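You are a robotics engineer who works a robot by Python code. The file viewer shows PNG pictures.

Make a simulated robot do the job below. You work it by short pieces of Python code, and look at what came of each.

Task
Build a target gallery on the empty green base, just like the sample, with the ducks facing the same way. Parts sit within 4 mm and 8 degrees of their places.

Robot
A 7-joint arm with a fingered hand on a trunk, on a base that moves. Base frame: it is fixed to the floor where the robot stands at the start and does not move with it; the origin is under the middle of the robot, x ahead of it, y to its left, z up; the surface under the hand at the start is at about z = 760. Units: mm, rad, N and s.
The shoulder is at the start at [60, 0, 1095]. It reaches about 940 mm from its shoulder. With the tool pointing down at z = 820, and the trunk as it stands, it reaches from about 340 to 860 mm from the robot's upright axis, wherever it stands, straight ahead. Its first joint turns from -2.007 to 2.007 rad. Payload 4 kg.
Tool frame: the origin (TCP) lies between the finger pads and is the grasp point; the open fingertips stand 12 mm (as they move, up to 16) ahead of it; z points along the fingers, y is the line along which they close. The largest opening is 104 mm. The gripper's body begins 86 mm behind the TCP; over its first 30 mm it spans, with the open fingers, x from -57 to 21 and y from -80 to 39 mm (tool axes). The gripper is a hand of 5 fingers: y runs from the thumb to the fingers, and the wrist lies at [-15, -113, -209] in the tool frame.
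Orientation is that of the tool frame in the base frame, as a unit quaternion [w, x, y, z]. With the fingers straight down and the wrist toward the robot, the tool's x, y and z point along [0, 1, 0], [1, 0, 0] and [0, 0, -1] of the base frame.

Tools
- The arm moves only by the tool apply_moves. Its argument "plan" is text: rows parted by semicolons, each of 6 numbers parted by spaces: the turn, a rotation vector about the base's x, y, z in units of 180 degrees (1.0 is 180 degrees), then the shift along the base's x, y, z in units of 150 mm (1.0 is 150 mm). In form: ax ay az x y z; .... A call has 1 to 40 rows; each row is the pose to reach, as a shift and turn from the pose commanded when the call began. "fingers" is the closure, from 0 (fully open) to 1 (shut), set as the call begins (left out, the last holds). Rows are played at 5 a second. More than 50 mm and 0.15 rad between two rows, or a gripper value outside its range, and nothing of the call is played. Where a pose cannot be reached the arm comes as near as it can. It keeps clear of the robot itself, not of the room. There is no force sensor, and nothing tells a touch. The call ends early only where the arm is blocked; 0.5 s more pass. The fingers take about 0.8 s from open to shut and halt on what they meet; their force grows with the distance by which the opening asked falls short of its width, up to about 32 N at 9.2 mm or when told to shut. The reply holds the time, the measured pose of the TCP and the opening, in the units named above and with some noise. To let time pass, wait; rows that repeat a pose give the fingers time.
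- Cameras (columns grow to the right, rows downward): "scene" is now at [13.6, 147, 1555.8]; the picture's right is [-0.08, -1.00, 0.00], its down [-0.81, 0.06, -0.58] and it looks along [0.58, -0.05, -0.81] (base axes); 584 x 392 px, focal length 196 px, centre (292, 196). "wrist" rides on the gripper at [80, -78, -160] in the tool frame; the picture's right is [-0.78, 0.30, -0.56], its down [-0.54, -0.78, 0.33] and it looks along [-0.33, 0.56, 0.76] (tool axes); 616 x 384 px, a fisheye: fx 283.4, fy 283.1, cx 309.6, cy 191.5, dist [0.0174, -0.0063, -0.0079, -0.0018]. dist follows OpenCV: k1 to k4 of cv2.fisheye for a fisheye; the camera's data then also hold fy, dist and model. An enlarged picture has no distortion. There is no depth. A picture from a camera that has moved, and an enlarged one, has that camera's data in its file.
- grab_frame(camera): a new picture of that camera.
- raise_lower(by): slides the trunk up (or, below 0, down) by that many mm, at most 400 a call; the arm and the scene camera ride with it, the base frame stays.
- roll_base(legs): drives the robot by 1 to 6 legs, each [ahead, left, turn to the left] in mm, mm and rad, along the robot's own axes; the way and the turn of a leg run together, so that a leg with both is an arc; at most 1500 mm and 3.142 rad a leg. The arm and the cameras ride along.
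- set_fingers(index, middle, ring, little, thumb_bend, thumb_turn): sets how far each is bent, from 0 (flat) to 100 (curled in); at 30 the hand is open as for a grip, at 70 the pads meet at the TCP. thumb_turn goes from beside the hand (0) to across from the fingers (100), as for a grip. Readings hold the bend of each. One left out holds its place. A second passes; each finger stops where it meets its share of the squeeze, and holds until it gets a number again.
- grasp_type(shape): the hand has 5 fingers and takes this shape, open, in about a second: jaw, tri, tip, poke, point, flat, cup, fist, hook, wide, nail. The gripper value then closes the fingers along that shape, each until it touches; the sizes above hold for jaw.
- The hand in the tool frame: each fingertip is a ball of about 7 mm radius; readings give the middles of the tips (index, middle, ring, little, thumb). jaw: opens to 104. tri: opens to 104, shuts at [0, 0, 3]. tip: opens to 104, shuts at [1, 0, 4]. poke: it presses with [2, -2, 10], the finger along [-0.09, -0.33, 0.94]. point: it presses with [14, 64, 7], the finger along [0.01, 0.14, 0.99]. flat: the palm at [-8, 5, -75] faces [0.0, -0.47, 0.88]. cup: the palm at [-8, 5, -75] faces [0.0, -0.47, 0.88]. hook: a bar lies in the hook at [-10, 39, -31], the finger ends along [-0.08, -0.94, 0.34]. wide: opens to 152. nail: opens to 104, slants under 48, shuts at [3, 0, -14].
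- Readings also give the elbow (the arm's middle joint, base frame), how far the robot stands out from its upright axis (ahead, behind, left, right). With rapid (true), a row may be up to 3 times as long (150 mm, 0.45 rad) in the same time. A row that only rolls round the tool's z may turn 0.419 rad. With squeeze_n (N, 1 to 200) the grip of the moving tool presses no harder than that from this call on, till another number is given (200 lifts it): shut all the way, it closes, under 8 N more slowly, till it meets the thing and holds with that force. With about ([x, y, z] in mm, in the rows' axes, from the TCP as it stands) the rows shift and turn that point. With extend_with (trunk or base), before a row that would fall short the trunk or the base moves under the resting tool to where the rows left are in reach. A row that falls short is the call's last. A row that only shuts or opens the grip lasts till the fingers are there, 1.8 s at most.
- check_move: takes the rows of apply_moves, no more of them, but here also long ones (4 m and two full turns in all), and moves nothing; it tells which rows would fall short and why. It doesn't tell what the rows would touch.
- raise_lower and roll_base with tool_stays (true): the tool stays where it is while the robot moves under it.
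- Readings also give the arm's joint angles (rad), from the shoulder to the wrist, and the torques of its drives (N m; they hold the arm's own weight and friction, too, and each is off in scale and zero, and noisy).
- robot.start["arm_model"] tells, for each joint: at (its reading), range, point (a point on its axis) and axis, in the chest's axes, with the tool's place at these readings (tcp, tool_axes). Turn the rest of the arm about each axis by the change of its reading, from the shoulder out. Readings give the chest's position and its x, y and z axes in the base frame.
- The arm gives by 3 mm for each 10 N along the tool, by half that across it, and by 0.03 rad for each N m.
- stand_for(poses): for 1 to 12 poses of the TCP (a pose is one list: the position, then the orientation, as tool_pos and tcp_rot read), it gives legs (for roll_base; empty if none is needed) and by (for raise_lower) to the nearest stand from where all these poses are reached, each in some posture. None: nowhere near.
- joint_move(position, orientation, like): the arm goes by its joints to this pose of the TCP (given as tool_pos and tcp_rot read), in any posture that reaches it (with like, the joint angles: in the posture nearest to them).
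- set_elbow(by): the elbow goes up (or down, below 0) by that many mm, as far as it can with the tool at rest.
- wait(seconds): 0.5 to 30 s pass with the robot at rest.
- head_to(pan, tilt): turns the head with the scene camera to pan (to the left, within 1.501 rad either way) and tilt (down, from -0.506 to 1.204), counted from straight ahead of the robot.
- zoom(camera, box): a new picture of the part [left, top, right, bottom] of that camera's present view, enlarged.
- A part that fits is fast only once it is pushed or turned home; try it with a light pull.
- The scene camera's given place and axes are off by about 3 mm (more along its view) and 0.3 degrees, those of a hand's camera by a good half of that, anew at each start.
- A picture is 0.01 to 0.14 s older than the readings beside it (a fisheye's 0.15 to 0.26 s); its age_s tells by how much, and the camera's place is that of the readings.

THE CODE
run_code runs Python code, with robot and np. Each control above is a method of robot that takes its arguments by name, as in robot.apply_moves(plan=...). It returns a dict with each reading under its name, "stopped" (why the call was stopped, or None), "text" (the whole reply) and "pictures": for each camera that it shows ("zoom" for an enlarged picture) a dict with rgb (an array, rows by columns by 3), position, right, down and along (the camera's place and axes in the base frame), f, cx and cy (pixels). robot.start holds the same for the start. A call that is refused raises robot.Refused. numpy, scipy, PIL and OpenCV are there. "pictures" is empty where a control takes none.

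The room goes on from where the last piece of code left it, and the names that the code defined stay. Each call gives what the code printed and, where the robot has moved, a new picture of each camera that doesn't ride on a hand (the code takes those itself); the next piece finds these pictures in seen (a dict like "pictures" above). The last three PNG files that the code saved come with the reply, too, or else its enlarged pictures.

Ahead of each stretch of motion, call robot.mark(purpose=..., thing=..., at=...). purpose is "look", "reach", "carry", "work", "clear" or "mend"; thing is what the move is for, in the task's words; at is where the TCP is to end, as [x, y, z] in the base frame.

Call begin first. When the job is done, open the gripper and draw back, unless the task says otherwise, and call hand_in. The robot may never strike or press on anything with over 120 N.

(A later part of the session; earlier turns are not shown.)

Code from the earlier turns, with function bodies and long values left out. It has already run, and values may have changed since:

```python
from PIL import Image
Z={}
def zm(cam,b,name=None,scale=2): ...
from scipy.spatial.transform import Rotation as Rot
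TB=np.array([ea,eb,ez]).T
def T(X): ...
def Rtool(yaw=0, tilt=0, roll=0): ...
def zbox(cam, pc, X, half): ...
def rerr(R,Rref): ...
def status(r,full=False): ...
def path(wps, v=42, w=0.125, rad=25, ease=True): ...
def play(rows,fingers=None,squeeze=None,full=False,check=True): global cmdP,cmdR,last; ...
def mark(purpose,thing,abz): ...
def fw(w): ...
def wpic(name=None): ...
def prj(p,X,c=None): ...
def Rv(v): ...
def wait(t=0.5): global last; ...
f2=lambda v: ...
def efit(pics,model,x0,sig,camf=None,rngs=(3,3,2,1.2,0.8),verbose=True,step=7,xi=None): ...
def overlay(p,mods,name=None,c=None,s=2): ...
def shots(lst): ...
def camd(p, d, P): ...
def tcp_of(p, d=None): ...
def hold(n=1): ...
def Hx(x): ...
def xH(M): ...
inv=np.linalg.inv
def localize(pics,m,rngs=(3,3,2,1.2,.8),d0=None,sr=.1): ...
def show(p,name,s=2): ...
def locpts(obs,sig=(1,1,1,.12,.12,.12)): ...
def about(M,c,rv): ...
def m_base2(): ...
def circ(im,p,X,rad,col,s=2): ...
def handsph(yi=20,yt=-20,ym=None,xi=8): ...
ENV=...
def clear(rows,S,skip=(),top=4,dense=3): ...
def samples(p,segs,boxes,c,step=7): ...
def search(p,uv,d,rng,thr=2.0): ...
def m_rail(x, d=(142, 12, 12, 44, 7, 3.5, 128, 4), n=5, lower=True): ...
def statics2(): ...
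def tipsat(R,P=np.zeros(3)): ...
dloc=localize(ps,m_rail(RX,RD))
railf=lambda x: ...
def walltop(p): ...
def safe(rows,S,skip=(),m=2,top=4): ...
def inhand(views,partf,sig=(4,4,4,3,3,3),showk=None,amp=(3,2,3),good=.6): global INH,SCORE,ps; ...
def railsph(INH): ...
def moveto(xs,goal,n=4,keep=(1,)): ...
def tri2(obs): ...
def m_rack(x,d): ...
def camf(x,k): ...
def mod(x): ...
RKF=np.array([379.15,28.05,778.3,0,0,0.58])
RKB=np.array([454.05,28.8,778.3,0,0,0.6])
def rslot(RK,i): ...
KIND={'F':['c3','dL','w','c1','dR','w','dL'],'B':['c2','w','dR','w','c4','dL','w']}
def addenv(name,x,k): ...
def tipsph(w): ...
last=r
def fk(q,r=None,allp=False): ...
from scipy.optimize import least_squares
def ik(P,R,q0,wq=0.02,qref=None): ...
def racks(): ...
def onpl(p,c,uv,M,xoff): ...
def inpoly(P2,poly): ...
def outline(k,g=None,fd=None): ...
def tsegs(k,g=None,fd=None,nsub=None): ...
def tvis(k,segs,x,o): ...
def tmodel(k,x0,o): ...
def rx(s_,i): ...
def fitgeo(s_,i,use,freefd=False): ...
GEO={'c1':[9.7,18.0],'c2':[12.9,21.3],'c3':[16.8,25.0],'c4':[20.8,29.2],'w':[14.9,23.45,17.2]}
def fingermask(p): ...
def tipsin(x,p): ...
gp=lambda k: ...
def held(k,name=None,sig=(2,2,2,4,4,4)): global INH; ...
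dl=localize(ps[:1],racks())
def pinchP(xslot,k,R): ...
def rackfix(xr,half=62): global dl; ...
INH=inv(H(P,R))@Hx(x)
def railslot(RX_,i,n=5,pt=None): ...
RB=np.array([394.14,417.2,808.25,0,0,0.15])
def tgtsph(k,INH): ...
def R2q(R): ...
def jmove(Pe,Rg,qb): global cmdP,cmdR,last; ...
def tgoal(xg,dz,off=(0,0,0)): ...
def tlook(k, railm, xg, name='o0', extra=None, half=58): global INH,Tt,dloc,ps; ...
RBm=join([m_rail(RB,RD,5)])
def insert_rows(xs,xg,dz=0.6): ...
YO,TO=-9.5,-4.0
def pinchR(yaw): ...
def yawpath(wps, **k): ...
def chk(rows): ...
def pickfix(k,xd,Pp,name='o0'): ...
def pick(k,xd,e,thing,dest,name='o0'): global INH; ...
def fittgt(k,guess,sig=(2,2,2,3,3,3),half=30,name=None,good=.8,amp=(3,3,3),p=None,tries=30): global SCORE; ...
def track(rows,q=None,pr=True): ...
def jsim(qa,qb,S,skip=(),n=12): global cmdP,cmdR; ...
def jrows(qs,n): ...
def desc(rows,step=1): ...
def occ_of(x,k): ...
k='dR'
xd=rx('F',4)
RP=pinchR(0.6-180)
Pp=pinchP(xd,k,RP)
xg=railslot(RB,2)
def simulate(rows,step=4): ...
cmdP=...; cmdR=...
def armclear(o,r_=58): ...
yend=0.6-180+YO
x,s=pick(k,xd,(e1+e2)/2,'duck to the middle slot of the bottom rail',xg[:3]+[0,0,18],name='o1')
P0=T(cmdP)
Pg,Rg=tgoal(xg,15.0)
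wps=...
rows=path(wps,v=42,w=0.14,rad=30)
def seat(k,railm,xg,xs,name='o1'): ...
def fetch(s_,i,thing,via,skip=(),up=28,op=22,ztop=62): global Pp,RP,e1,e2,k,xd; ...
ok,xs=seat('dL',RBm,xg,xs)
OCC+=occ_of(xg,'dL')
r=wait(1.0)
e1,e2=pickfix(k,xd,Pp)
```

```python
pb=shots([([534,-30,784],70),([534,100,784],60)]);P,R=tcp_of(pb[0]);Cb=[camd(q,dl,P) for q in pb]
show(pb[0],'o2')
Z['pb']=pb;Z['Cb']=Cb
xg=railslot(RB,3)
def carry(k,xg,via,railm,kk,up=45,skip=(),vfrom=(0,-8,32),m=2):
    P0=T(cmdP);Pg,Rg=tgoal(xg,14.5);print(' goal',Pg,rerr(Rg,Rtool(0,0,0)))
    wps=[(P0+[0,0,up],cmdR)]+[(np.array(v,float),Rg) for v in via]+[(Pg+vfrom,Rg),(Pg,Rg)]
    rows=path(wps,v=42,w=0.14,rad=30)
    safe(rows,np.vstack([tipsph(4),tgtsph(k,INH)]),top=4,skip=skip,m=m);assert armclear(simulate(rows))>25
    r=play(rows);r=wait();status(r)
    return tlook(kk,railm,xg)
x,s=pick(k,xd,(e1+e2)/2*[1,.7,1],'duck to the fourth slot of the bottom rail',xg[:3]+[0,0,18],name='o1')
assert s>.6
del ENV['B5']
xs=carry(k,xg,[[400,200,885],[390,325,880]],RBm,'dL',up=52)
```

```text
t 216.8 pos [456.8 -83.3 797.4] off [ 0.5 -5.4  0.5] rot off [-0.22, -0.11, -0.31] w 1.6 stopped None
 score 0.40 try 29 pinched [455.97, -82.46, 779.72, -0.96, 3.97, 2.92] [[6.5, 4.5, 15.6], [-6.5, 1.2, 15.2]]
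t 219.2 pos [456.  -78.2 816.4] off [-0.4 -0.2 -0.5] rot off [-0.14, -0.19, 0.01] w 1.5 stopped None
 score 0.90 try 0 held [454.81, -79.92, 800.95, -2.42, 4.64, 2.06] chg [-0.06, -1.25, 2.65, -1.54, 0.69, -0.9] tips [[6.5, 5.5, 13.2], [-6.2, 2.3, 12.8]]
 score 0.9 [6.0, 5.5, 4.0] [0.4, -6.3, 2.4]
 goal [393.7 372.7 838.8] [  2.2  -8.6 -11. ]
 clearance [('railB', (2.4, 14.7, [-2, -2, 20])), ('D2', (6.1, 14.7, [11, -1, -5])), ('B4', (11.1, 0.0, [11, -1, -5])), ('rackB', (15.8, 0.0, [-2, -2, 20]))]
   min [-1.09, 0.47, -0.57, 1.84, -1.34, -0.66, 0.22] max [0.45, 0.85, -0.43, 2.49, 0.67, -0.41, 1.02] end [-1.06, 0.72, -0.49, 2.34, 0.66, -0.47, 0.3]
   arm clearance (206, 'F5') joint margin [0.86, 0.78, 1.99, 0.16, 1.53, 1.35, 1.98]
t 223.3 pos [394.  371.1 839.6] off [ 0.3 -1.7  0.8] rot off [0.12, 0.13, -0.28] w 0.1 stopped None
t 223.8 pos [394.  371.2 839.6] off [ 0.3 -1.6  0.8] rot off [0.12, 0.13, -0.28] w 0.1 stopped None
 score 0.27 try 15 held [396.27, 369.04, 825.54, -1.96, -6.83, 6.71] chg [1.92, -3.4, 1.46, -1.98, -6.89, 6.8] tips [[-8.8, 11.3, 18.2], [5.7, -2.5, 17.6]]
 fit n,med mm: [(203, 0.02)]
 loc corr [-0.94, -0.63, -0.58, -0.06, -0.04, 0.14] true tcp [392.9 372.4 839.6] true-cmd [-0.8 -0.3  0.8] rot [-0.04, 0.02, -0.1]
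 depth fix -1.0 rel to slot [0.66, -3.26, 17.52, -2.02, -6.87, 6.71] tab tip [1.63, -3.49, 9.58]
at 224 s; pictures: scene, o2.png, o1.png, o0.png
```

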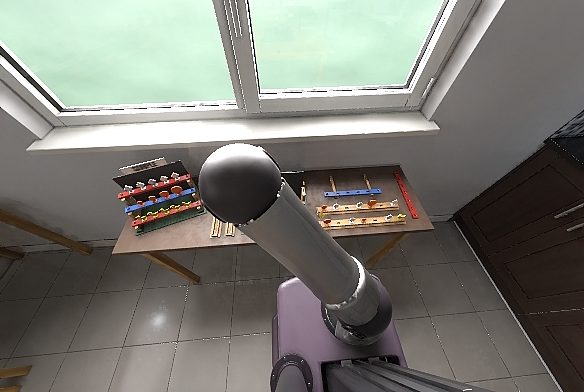

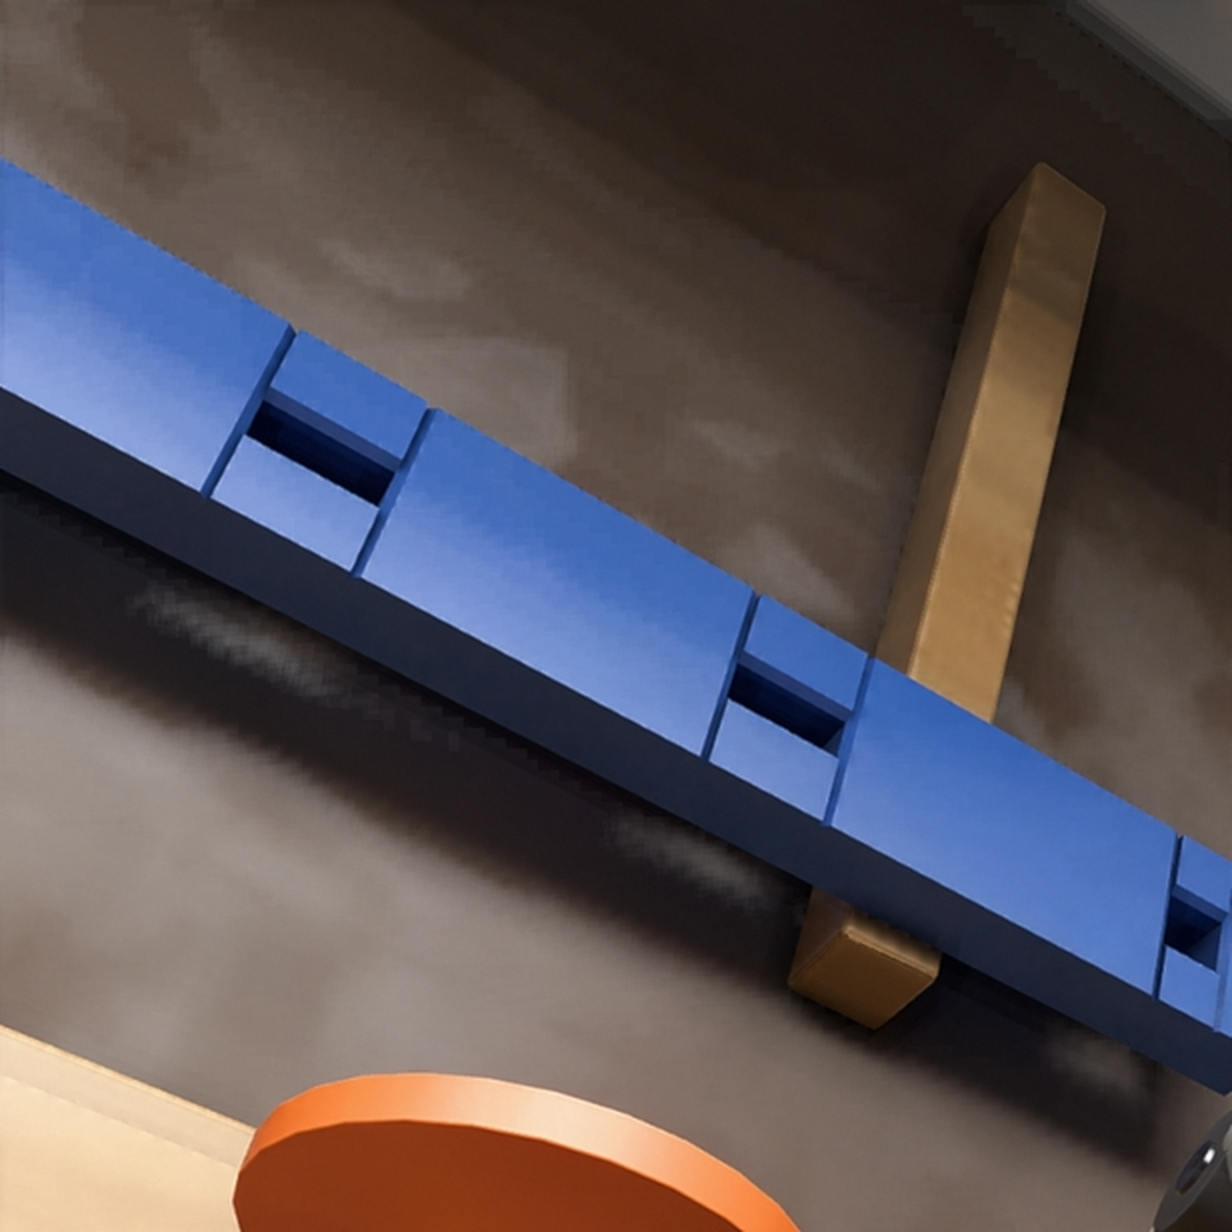

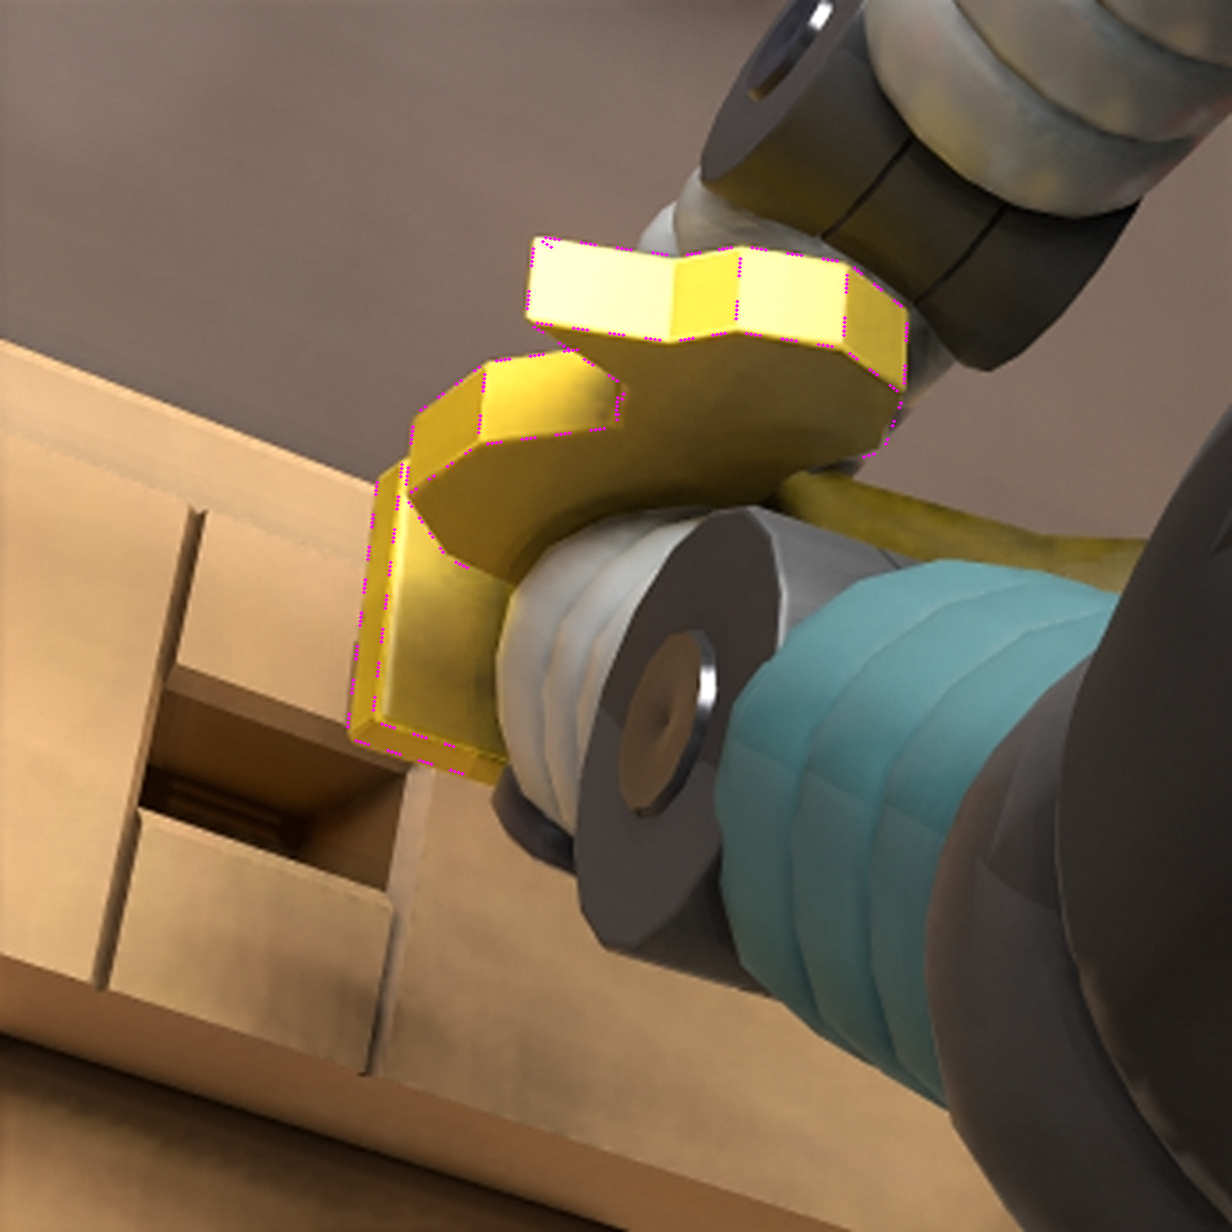

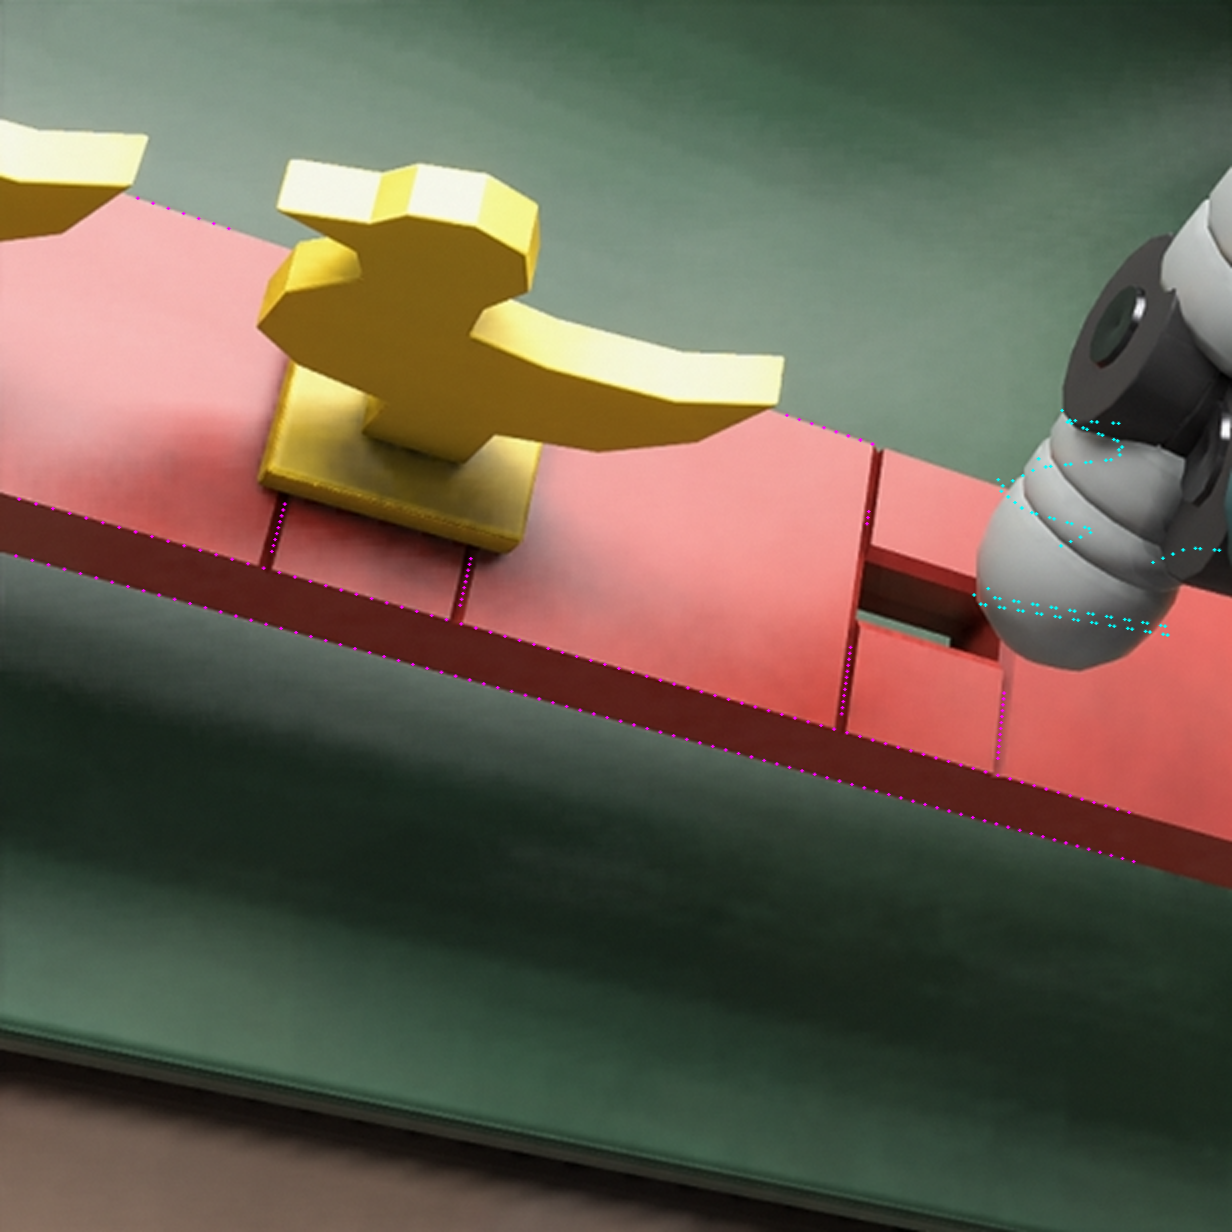

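```python
print(last['fingertips'],last['bend'])
W=wpic('wnow')
S_=robot.grab_frame(camera='scene')['pictures']['scene']
p=zm('scene',[290,160,440,260],'sz')
Image.fromarray(S_['rgb']).resize((1168,784),Image.LANCZOS).save('sfull.png')
```

```text
[[4.8, -10.4, -3.2], [-8.2, -0.5, -57.6], [-25.0, -4.3, -64.4], [-37.4, -4.9, -70.7], [-3.9, 7.6, -2.8]] [76.0, 100.0, 100.0, 100.0, 74.0, 100.0]
at 224 s; pictures: wnow.png, sz.png, sfull.png
```

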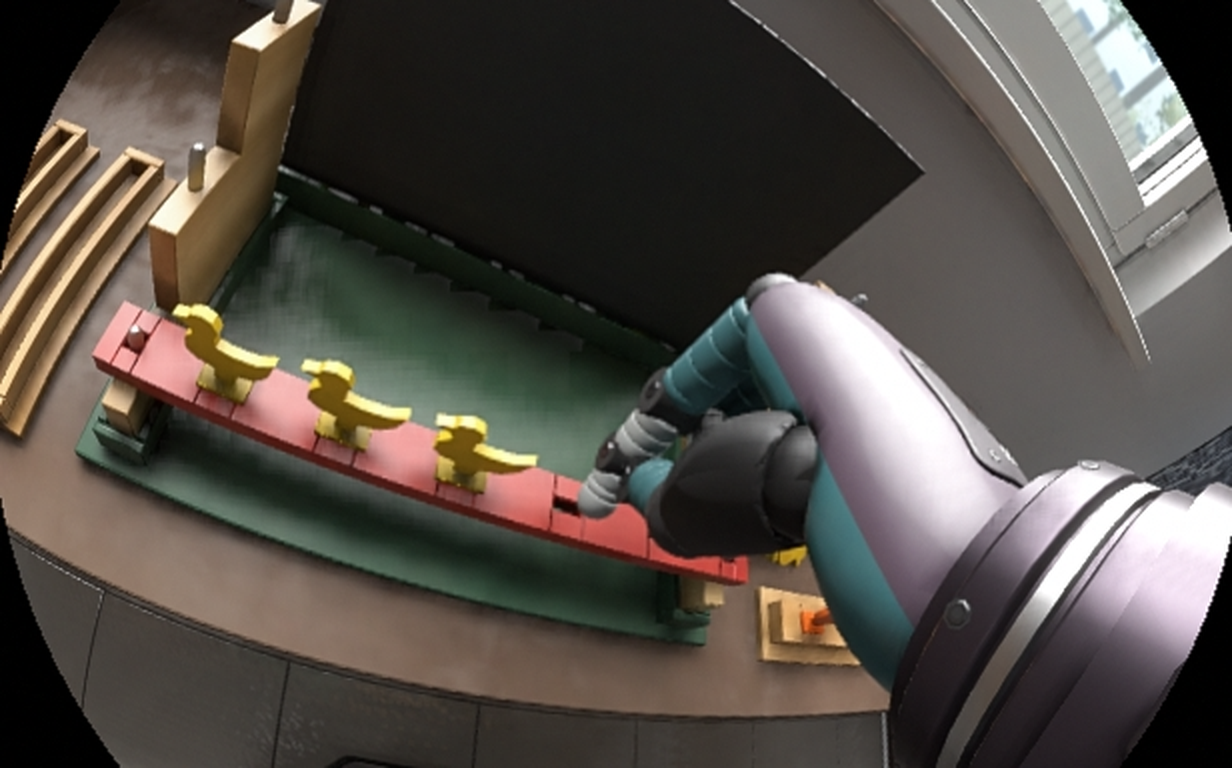

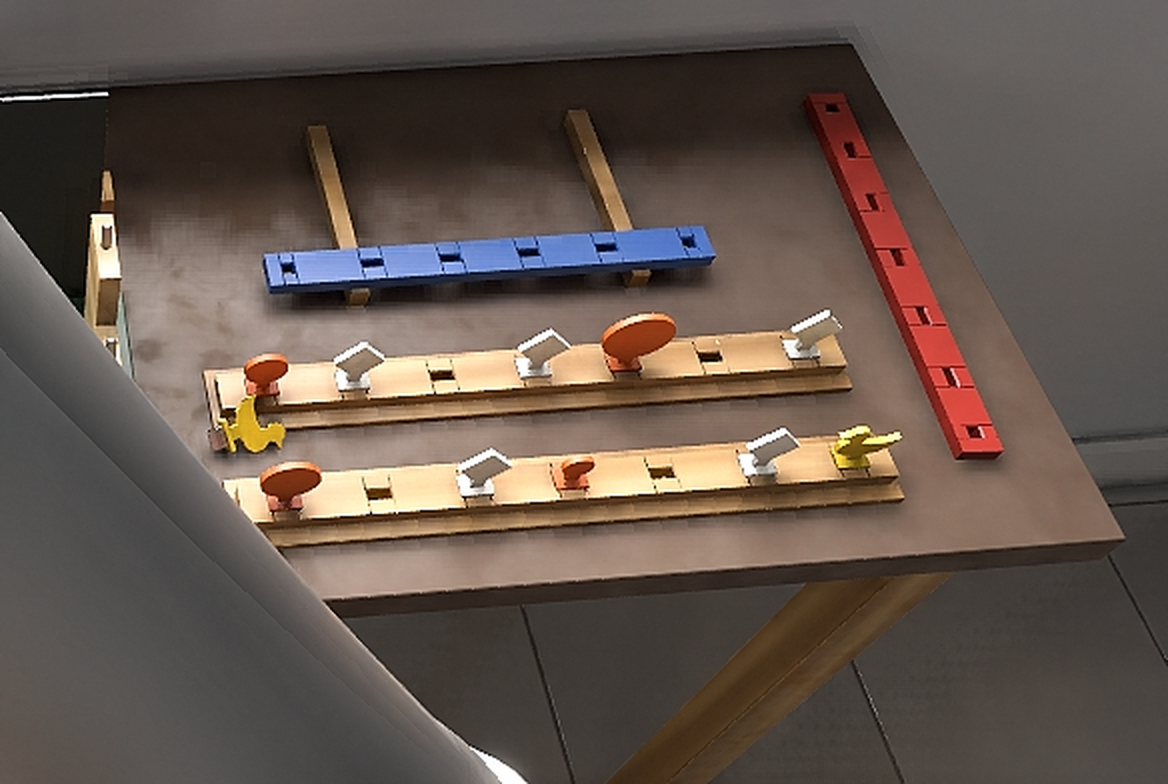

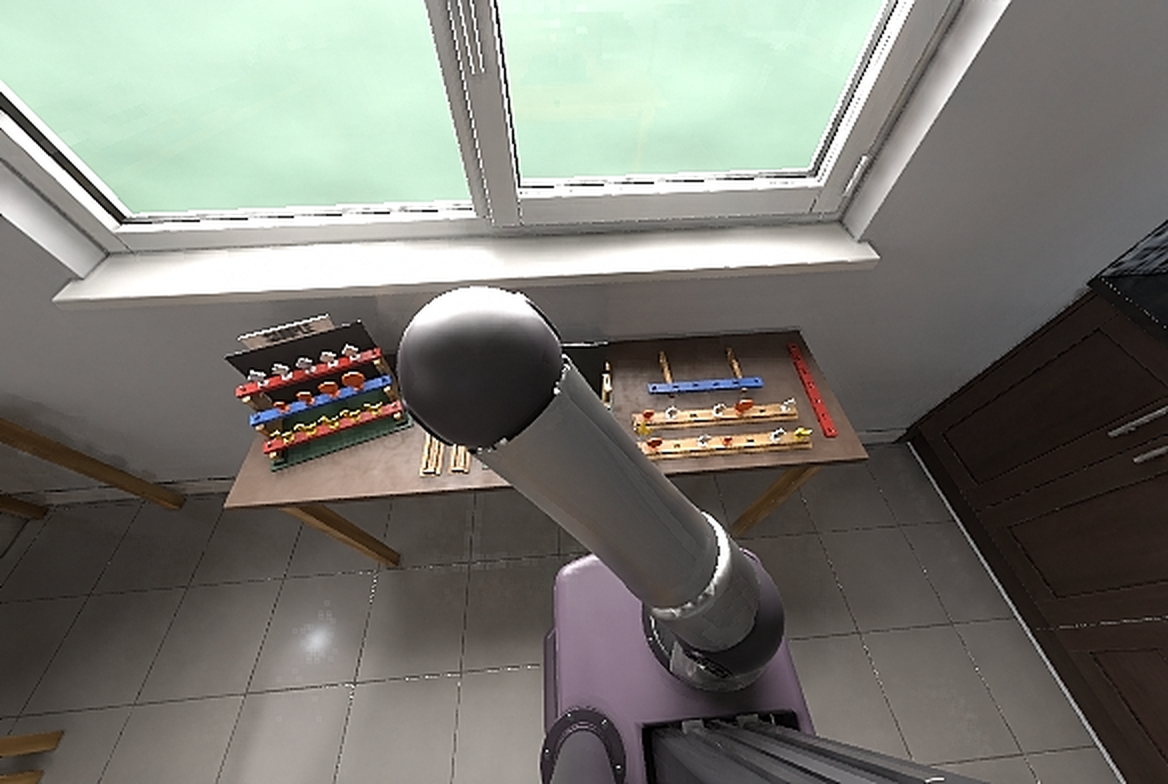

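```python
pA=zm('scene',zbox('scene',S_,[425,208,770],14),'fdA')
pB=zm('scene',zbox('scene',S_,[425,208,770],45),'fdB')
pC=shots([([415,210,768],22)])[0];show(pC,'fdC');Z['fdC']=pC;cC=camd(pC,dloc,tcp_of(pC)[0])
```

```text
at 224 s; pictures: fdA.png, fdB.png, fdC.png
```

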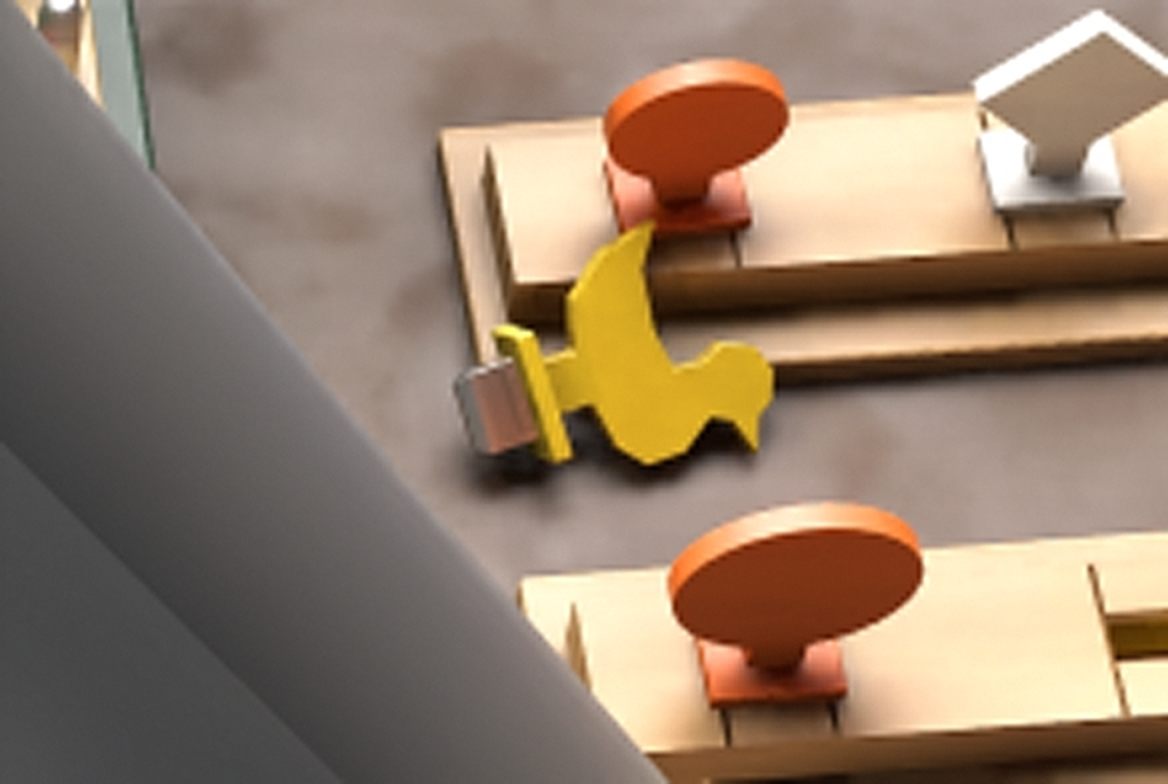

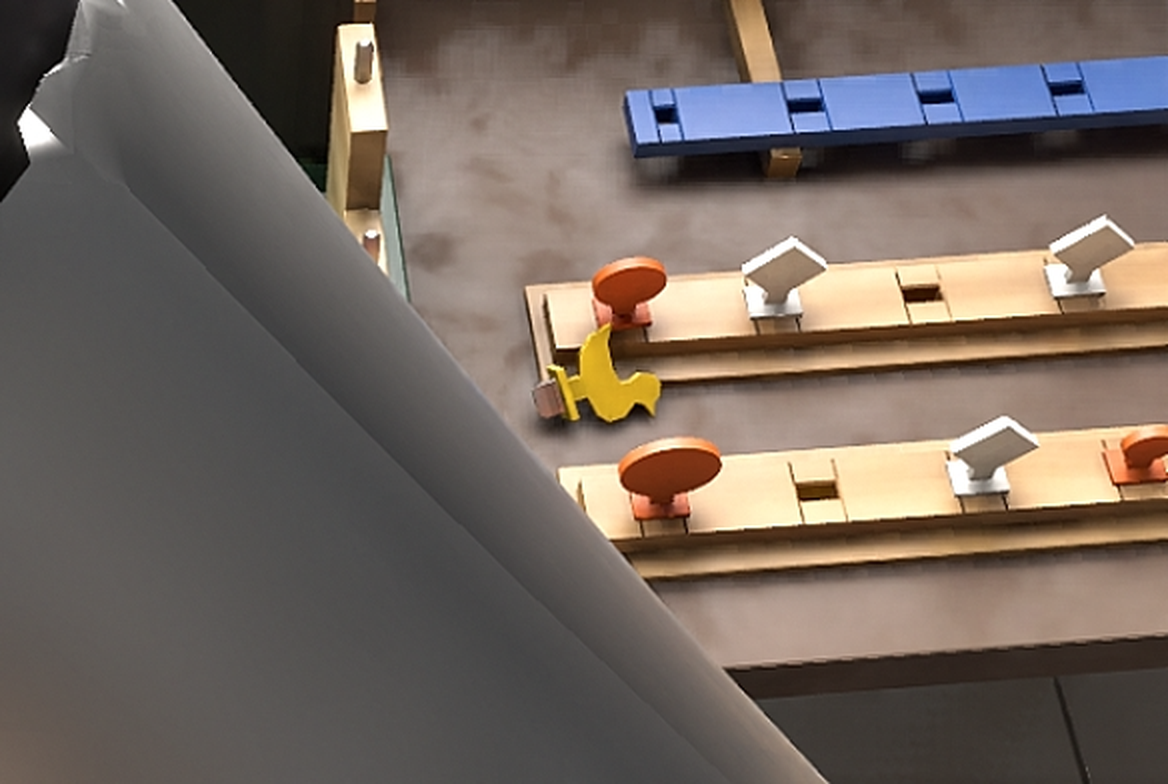

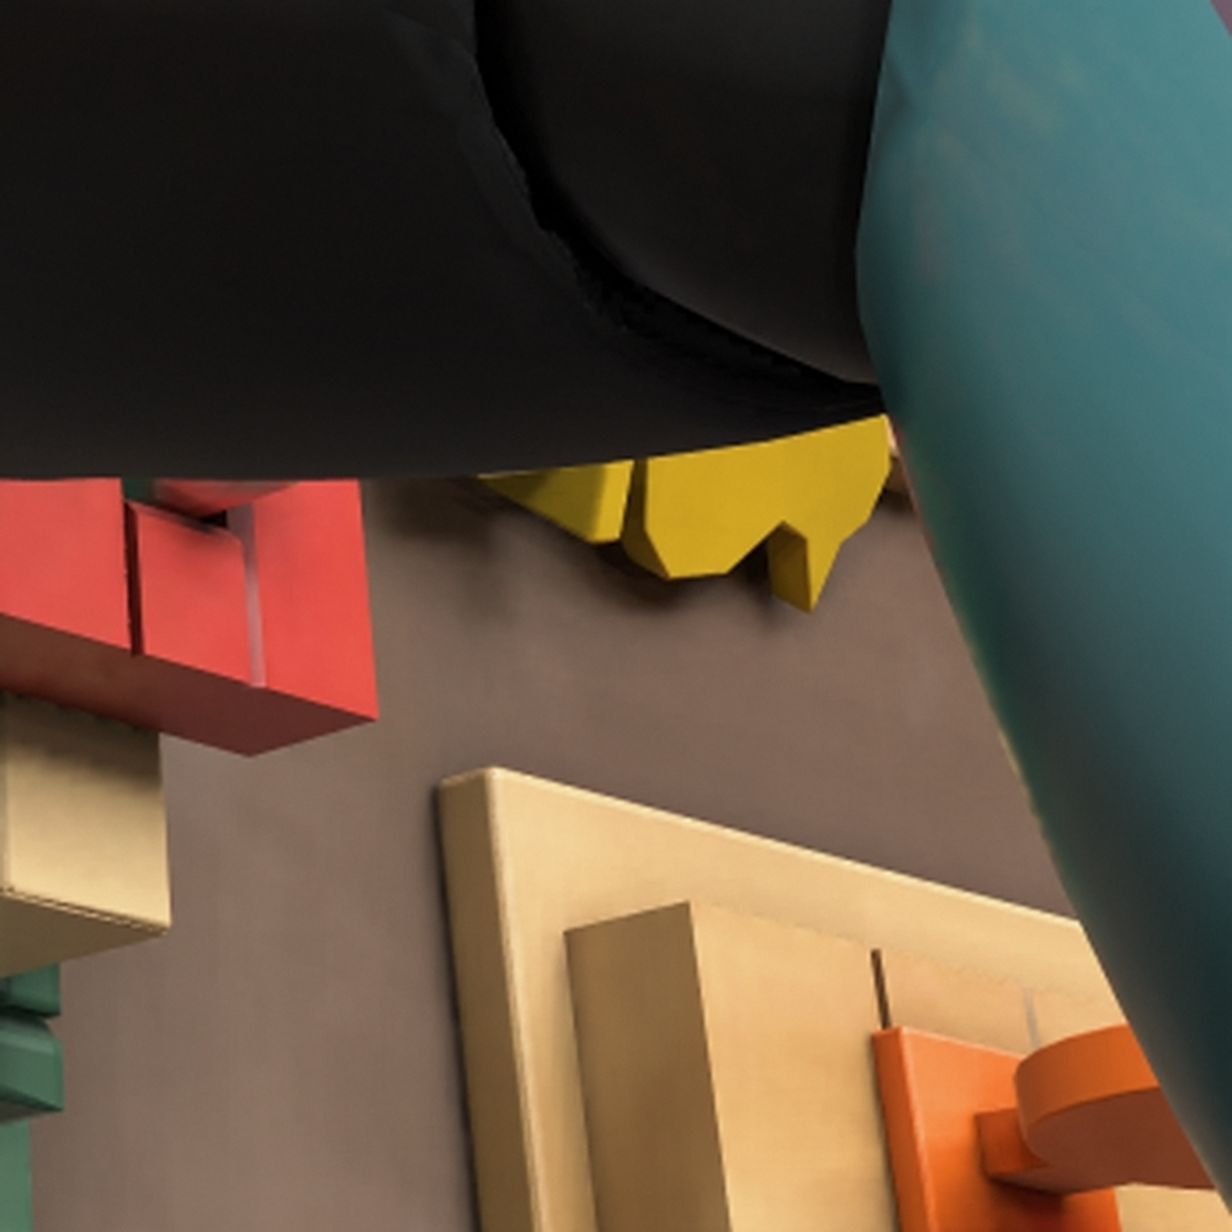

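```python
dS=localize([pB],racks(),sr=.001);cA=camd(pA,dS,tcp_of(pB)[0]);cBs=camd(pB,dS,tcp_of(pB)[0])
# upper face: which side is it?
obsA=[((18.55,29.7),(757,453)),((-18.05,25.35),(650,222)),((14.8,13.7),(650,464)),((14.8,19.6),(688,455)),((2.8,21.6),(676,370)),((11.3,24.5),(712,419)),((-11,10.6),(570,296)),((7.9,35.7),(774,378))]
obsC=[((18.55,29.7),(811,611)),((14.8,13.7),(668,578)),((14.8,19.6),(727,573)),((11.3,24.5),(783,522)),((10.6,9.9),(645,526)),((12.8,27.7),(808,540))]
best=None
for sx in (1,-1):
  for r0 in Rot.random(12,random_state=1):
    def f(x):
        M=Hx(x);e=[]
        for p_,c_,ob,w_ in ((pA,cA,obsA,1),(pC,cC,obsC,1)):
            X=np.array([[sx*1.88,y,z,1] for (y,z),_ in ob])@M.T;e.append(((prj(p_,X[:,:3],c_)*2-np.array([uv for _,uv in ob]))*w_).ravel())
        return np.concatenate(e)
    s=least_squares(f,np.r_[425,215,770,r0.as_rotvec(degrees=True)]);Rr=Rv(s.x[3:])
    if sx*Rr[2,0]>0 and (best is None or s.cost<best[0]): best=(s.cost,sx,s.x)
print(best);XD=xH(Hx(best[2]));print(np.round(Rv(XD[3:]),2))
def corners(M,pts): return np.round((np.c_[np.array(pts,float),np.ones(len(pts))]@M.T)[:,:3],1)
print(corners(Hx(XD),[(sx_*6.45,sy*9.55,1.2) for sx_ in (1,-1) for sy in (1,-1)]+[(-1.88*best[1],y,z) for y,z in [(18.55,29.7),(-18.05,25.35),(14.8,13.7),(-15.9,16.5),(7.9,35.7)]]))
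overlay(pA,[tmodel('dL',XD,cA[1])(XD)],'o0',cA);overlay(pC,[tmodel('dL',XD,cC[1])(XD)],'o1',cC)
print('tab',[np.round(onpl(pA,cA,uv,Hx(XD),best[1]*2)[1:],1) for uv in [(513,362),(541,437),(470,375),(490,450),(456,383),(478,446)]])
```

```text
fit n,med mm: [(503, 0.26)]
 loc corr [2.91, -0.32, -2.74, -0.0, 0.0, 0.0] true tcp [  68.9  372.5 1376.1] true-cmd [-324.8   -0.2  537.3] rot [33.37, -1.56, -7.6]
(np.float64(135.08734299262622), 1, array([425. , 218.9, 772.6,  62.5, -87.4, 106.3]))
[[-0.6 -0.8  0.3]
 [-0.1 -0.2 -1. ]
 [ 0.8 -0.6  0.1]]
[[414.2 214.7 772.6]
 [429.3 219.5 783.4]
 [421.4 216.1 762. ]
 [436.5 220.9 772.7]
 [419.4 185.9 762.2]
 [447.  199.2 782.6]
 [418.1 202.3 763.4]
 [443.  207.2 780.9]
 [429.4 182.8 768.5]]
tab [array([-6. , -0.4]), array([5.4, 0.2]), array([-6.3, -7. ]), array([ 4.7, -7.5]), array([-5.8, -9.3]), array([ 3.6, -9. ])]
at 224 s; pictures: o0.png, o1.png
```

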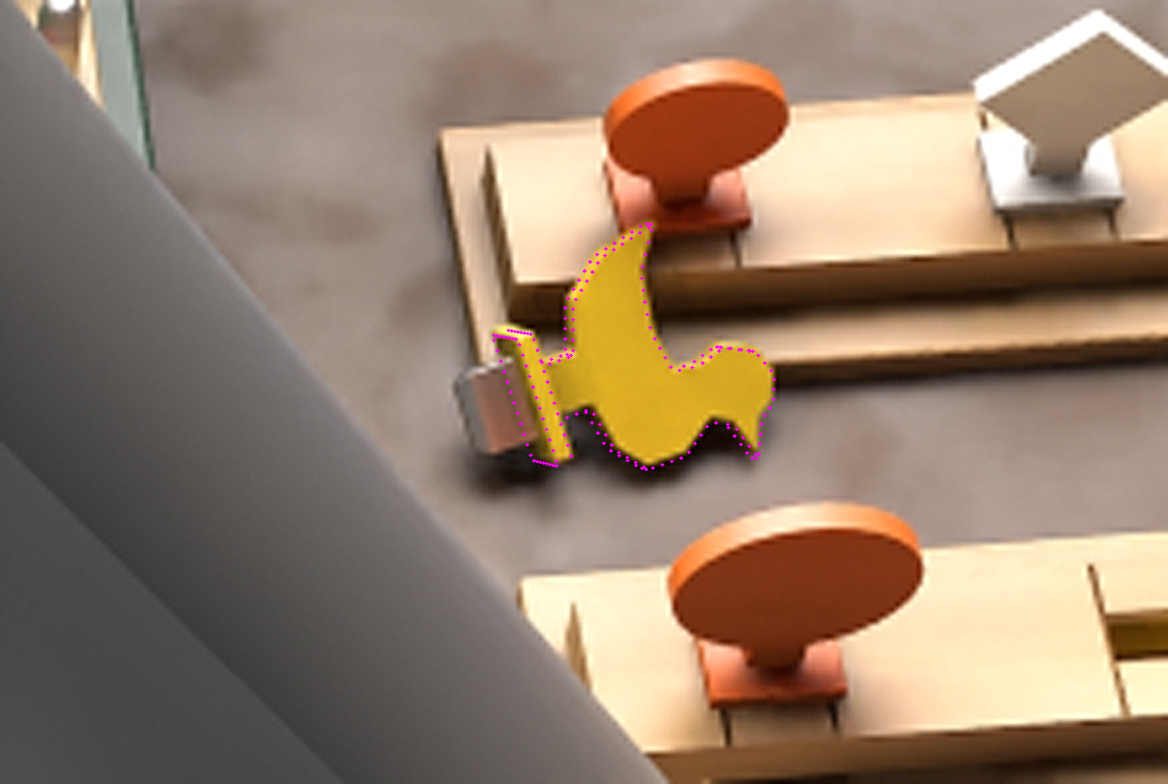

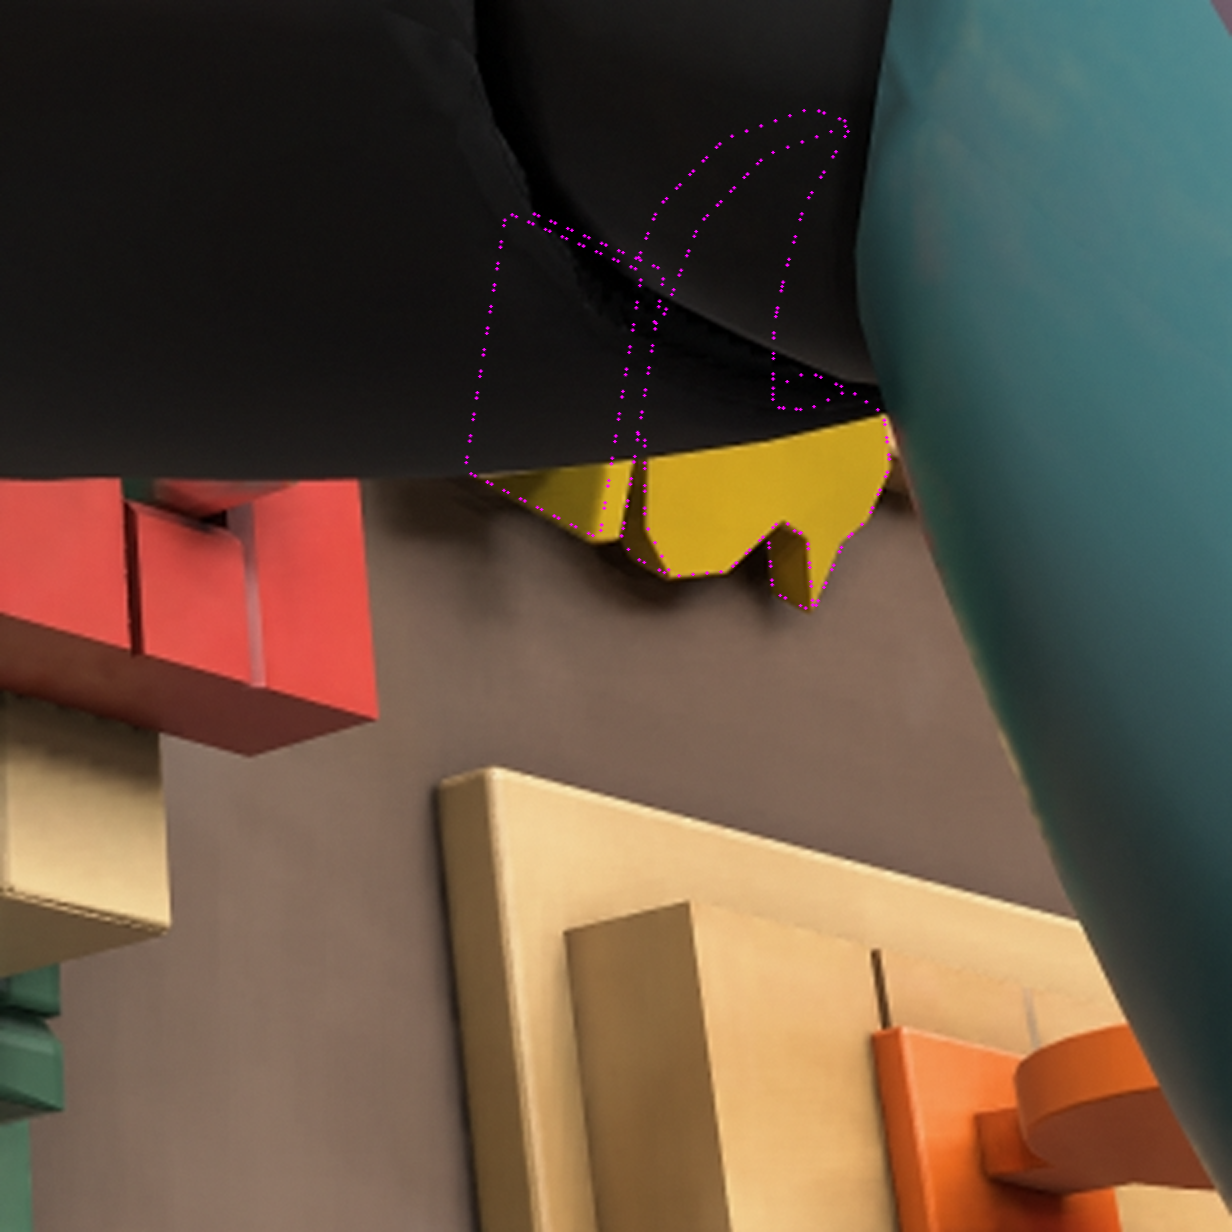

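```python
MD=Hx(XD)
def p1pose(MD,lean,xo=(1,2),A_=(-18.9,9),B_=(-4.7,27.3)):
    a_=(MD@[xo[0],*A_,1])[:3];b_=(MD@[xo[1],*B_,1])[:3];y=(a_-b_)/np.linalg.norm(a_-b_)
    z=np.array([0,0,-1.]);z-=y*(y@z);z/=np.linalg.norm(z);R=np.array([np.cross(y,z),y,z]).T@Rot.from_euler('y',-lean,degrees=True).as_matrix()
    return (a_+b_)/2-R@[0,-.8,3.5],R,a_,b_
def boxd(X,M,lo,hi): Y=(X-M[:3,3])@M[:3,:3];return np.linalg.norm(np.maximum(0,np.maximum(np.array(lo)-Y,Y-np.array(hi))),axis=1)
def discd(X,x,k): M=Hx(x);Y=(X-M[:3,3])@M[:3,:3];r_,zc=GEO[k];return np.hypot(np.maximum(0,np.abs(Y[:,0])-1.9),np.maximum(0,np.hypot(Y[:,1],Y[:,2]-zc)-r_))
def fine(P,R,S):
    X=S[:,:3]@R.T+P;o={}
    for n_,d in dict(barB=boxd(X,Hx(RKB),[-12,-189.8,-11],[12,189.8,0]),plateB=boxd(X,Hx(RKB),[-21.8,-194.5,-16],[21.8,194.5,-10.2]),discB=discd(X,rslot(RKB,0),'c2'),footB=boxd(X,Hx(rslot(RKB,0)),[-6.5,-9.6,0],[6.5,9.6,2.5]),discF=discd(X,rslot(RKF,0),'c3')).items():
        j=(d-S[:,3]).argmin();o[n_]=(round(float(d[j]-S[j,3]),1),S[j,:3].round().astype(int).tolist())
    return o
for lean in (0,8,16):
    P,R,a_,b_=p1pose(MD,lean);print(lean,P,a_,b_,'z',R[:,2],'y',R[:,1],np.linalg.norm(a_-b_))
    print('  open',fine(P,R,tipsph(18)));print('  shut',fine(P,R,tipsph(9)))
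P1,R1,_,_=p1pose(MD,10);P0=T(cmdP)
rows=path([(P0+[0,0,30],cmdR),([400,300,885],Rtool(15,-9,0)),(P1-R1[:,2]*45+[0,0,5],TB@R1)],v=40,w=.14,rad=30)
chk(rows);armclear(simulate(rows));clear(rows,tipsph(20),top=5)
```

```text
0 [438.3 204.1 785. ] [441.8 214.9 784.6] [434.9 193.6 778.3] z [ 0.1  0.3 -1. ] y [0.3 0.9 0.3] 23.184693226350888
  open {'barB': (-0.4, [0, -16, 3]), 'plateB': (2.8, [0, -16, 3]), 'discB': (-1.2, [-9, 12, -28]), 'footB': (5.1, [0, -16, 3]), 'discF': (37.1, [0, -30, -39])}
  shut {'barB': (-1.7, [0, -12, 3]), 'plateB': (4.0, [0, -12, 3]), 'discB': (-1.2, [-9, 12, -28]), 'footB': (3.7, [0, -12, 3]), 'discF': (37.5, [0, -27, -39])}
8 [437.8 204.2 785. ] [441.8 214.9 784.6] [434.9 193.6 778.3] z [ 0.2  0.2 -1. ] y [0.3 0.9 0.3] 23.184693226350888
  open {'barB': (-0.4, [0, -16, 3]), 'plateB': (2.8, [0, -16, 3]), 'discB': (1.8, [-27, 8, -32]), 'footB': (5.1, [0, -16, 3]), 'discF': (30.4, [0, -33, -50])}
  shut {'barB': (-1.7, [0, -12, 3]), 'plateB': (4.0, [0, -12, 3]), 'discB': (1.8, [-27, 8, -32]), 'footB': (3.8, [0, -12, 3]), 'discF': (30.4, [0, -31, -50])}
16 [437.4 204.4 784.9] [441.8 214.9 784.6] [434.9 193.6 778.3] z [ 0.3  0.2 -0.9] y [0.3 0.9 0.3] 23.184693226350888
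  open {'barB': (-0.3, [0, -16, 3]), 'plateB': (2.7, [0, -16, 3]), 'discB': (3.5, [-27, 8, -32]), 'footB': (5.2, [0, -16, 3]), 'discF': (22.8, [0, -31, -62])}
  shut {'barB': (-1.6, [0, -12, 3]), 'plateB': (3.9, [0, -12, 3]), 'discB': (3.5, [-27, 8, -32]), 'footB': (3.8, [0, -12, 3]), 'discF': (22.8, [0, -30, -62])}
13 rows: every row is in reach
   min [-1.07, 0.48, -0.52, 1.98, -1.61, -1.29, 0.15] max [0.12, 0.9, -0.36, 2.45, 0.67, -0.44, 0.36] end [0.12, 0.9, -0.47, 1.98, -1.61, -1.29, 0.15]
   arm clearance (172, 'F2') joint margin [0.88, 0.79, 2.04, 0.2, 1.25, 0.72, 2.65]
 clearance [('pinR2', (9.5, 6.7, [0, 17, 4])), ('sideR', (16.1, 7.0, [0, 17, 4])), ('D2', (18.9, 0.0, [0, -17, 3])), ('B0', (19.6, 12.7, [0, 17, 4])), ('sideRt', (20.2, 7.0, [1, 31, -9]))]
at 224 s; pictures: scene
```

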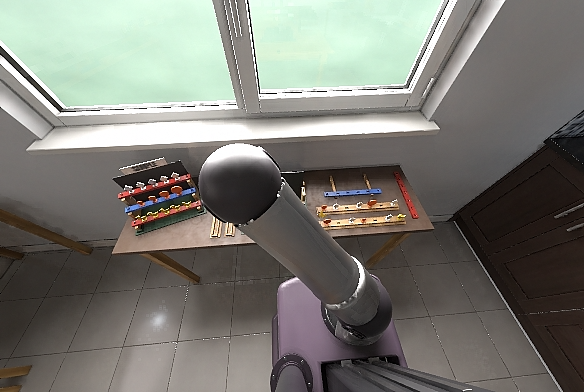

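```python
mark('mend','fallen duck',P1)
rows=path([(P0+[0,0,30],cmdR),([385,295,890],Rtool(15,-9,0)),([405,225,872],Rtool(50,-12,-5)),(P1-R1[:,2]*42,TB@R1)],v=40,w=.14,rad=30)
safe(rows,tipsph(20),top=4)
r=play(rows,fingers=fw(19));r=wait();status(r,True)
ps=shots([([425,200,772],75),([430,205,775],34)])
for q in ps: fingermask(q)
P,R=tcp_of(ps[0]);occD=[(Rv(XD[3:]),XD[:3],np.array([-3,-19,-10.]),np.array([3,19,36.]))]
rk=racks();dl=localize(ps[:1],(rk[0],rk[1]+occD+occ_of(rslot(RKB,0),'c2')+occ_of(rslot(RKF,0),'c3')));c=camd(ps[1],dl,P)
mf=tmodel('dL',XD,c[1]);x,sd=efit(ps[1:],mf,XD,[2,2,2,4,4,4],lambda x,k:c,rngs=(3,2,1.5,1,.6));print(f2(x),f2(x-XD),f2(sd))
overlay(ps[1],[mf(x)],'o1',c);overlay(ps[0],[rk],'o0',camd(ps[0],dl,P))
```

```text
clearance [('B0', (13.9, 13.7, [0, 17, 4])), ('D2', (18.9, 0.0, [0, -17, 3])), ('railB', (23.2, 0.0, [0, -17, 3])), ('F0', (27.8, 12.0, [0, -23, -10]))]
t 227.8 pos [427.3 193.5 824.5] off [-0.1 -2.5 -0.3] rot off [0.01, -0.01, -0.08] w 18.4 stopped None
t 228.3 pos [427.9 193.9 825.9] off [ 0.6 -2.   1.1] rot off [0.01, -0.01, -0.08] w 18.4 stopped None
 tips [[-0.1, 17.6, 3.7], [-9.1, -3.4, -46.9], [-25.7, -6.5, -55.2], [-35.7, -8.4, -62.7], [-0.7, -18.2, 3.1]] bend [62.0, 93.0, 95.0, 96.0, 63.0, 100.0] 
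 q [0.141, 0.904, -0.438, 1.977, -1.609, -1.269, 0.138] tq [0.12, -16.72, -2.16, -2.26, 0.39, -1.0, 0.05] elbow [ 300.2  186.7 1312.3]
 fit n,med mm: [(425, 0.11)]
 loc corr [1.16, 1.28, -0.27, 0.02, -0.15, -0.1] true tcp [429.4 194.4 825. ] true-cmd [ 2.  -1.6  0.2] rot [0.03, -0.09, -0.19]
 fit n,med mm: [(332, 0.1)]
[426.02, 219.22, 771.0, 60.39, -86.94, 107.55] [0.99, 0.29, -1.61, -2.08, 0.42, 1.24] [0.25, 0.16, 0.33, 0.48, 0.51, 0.32]
at 228 s; pictures: scene, o1.png, o0.png
```

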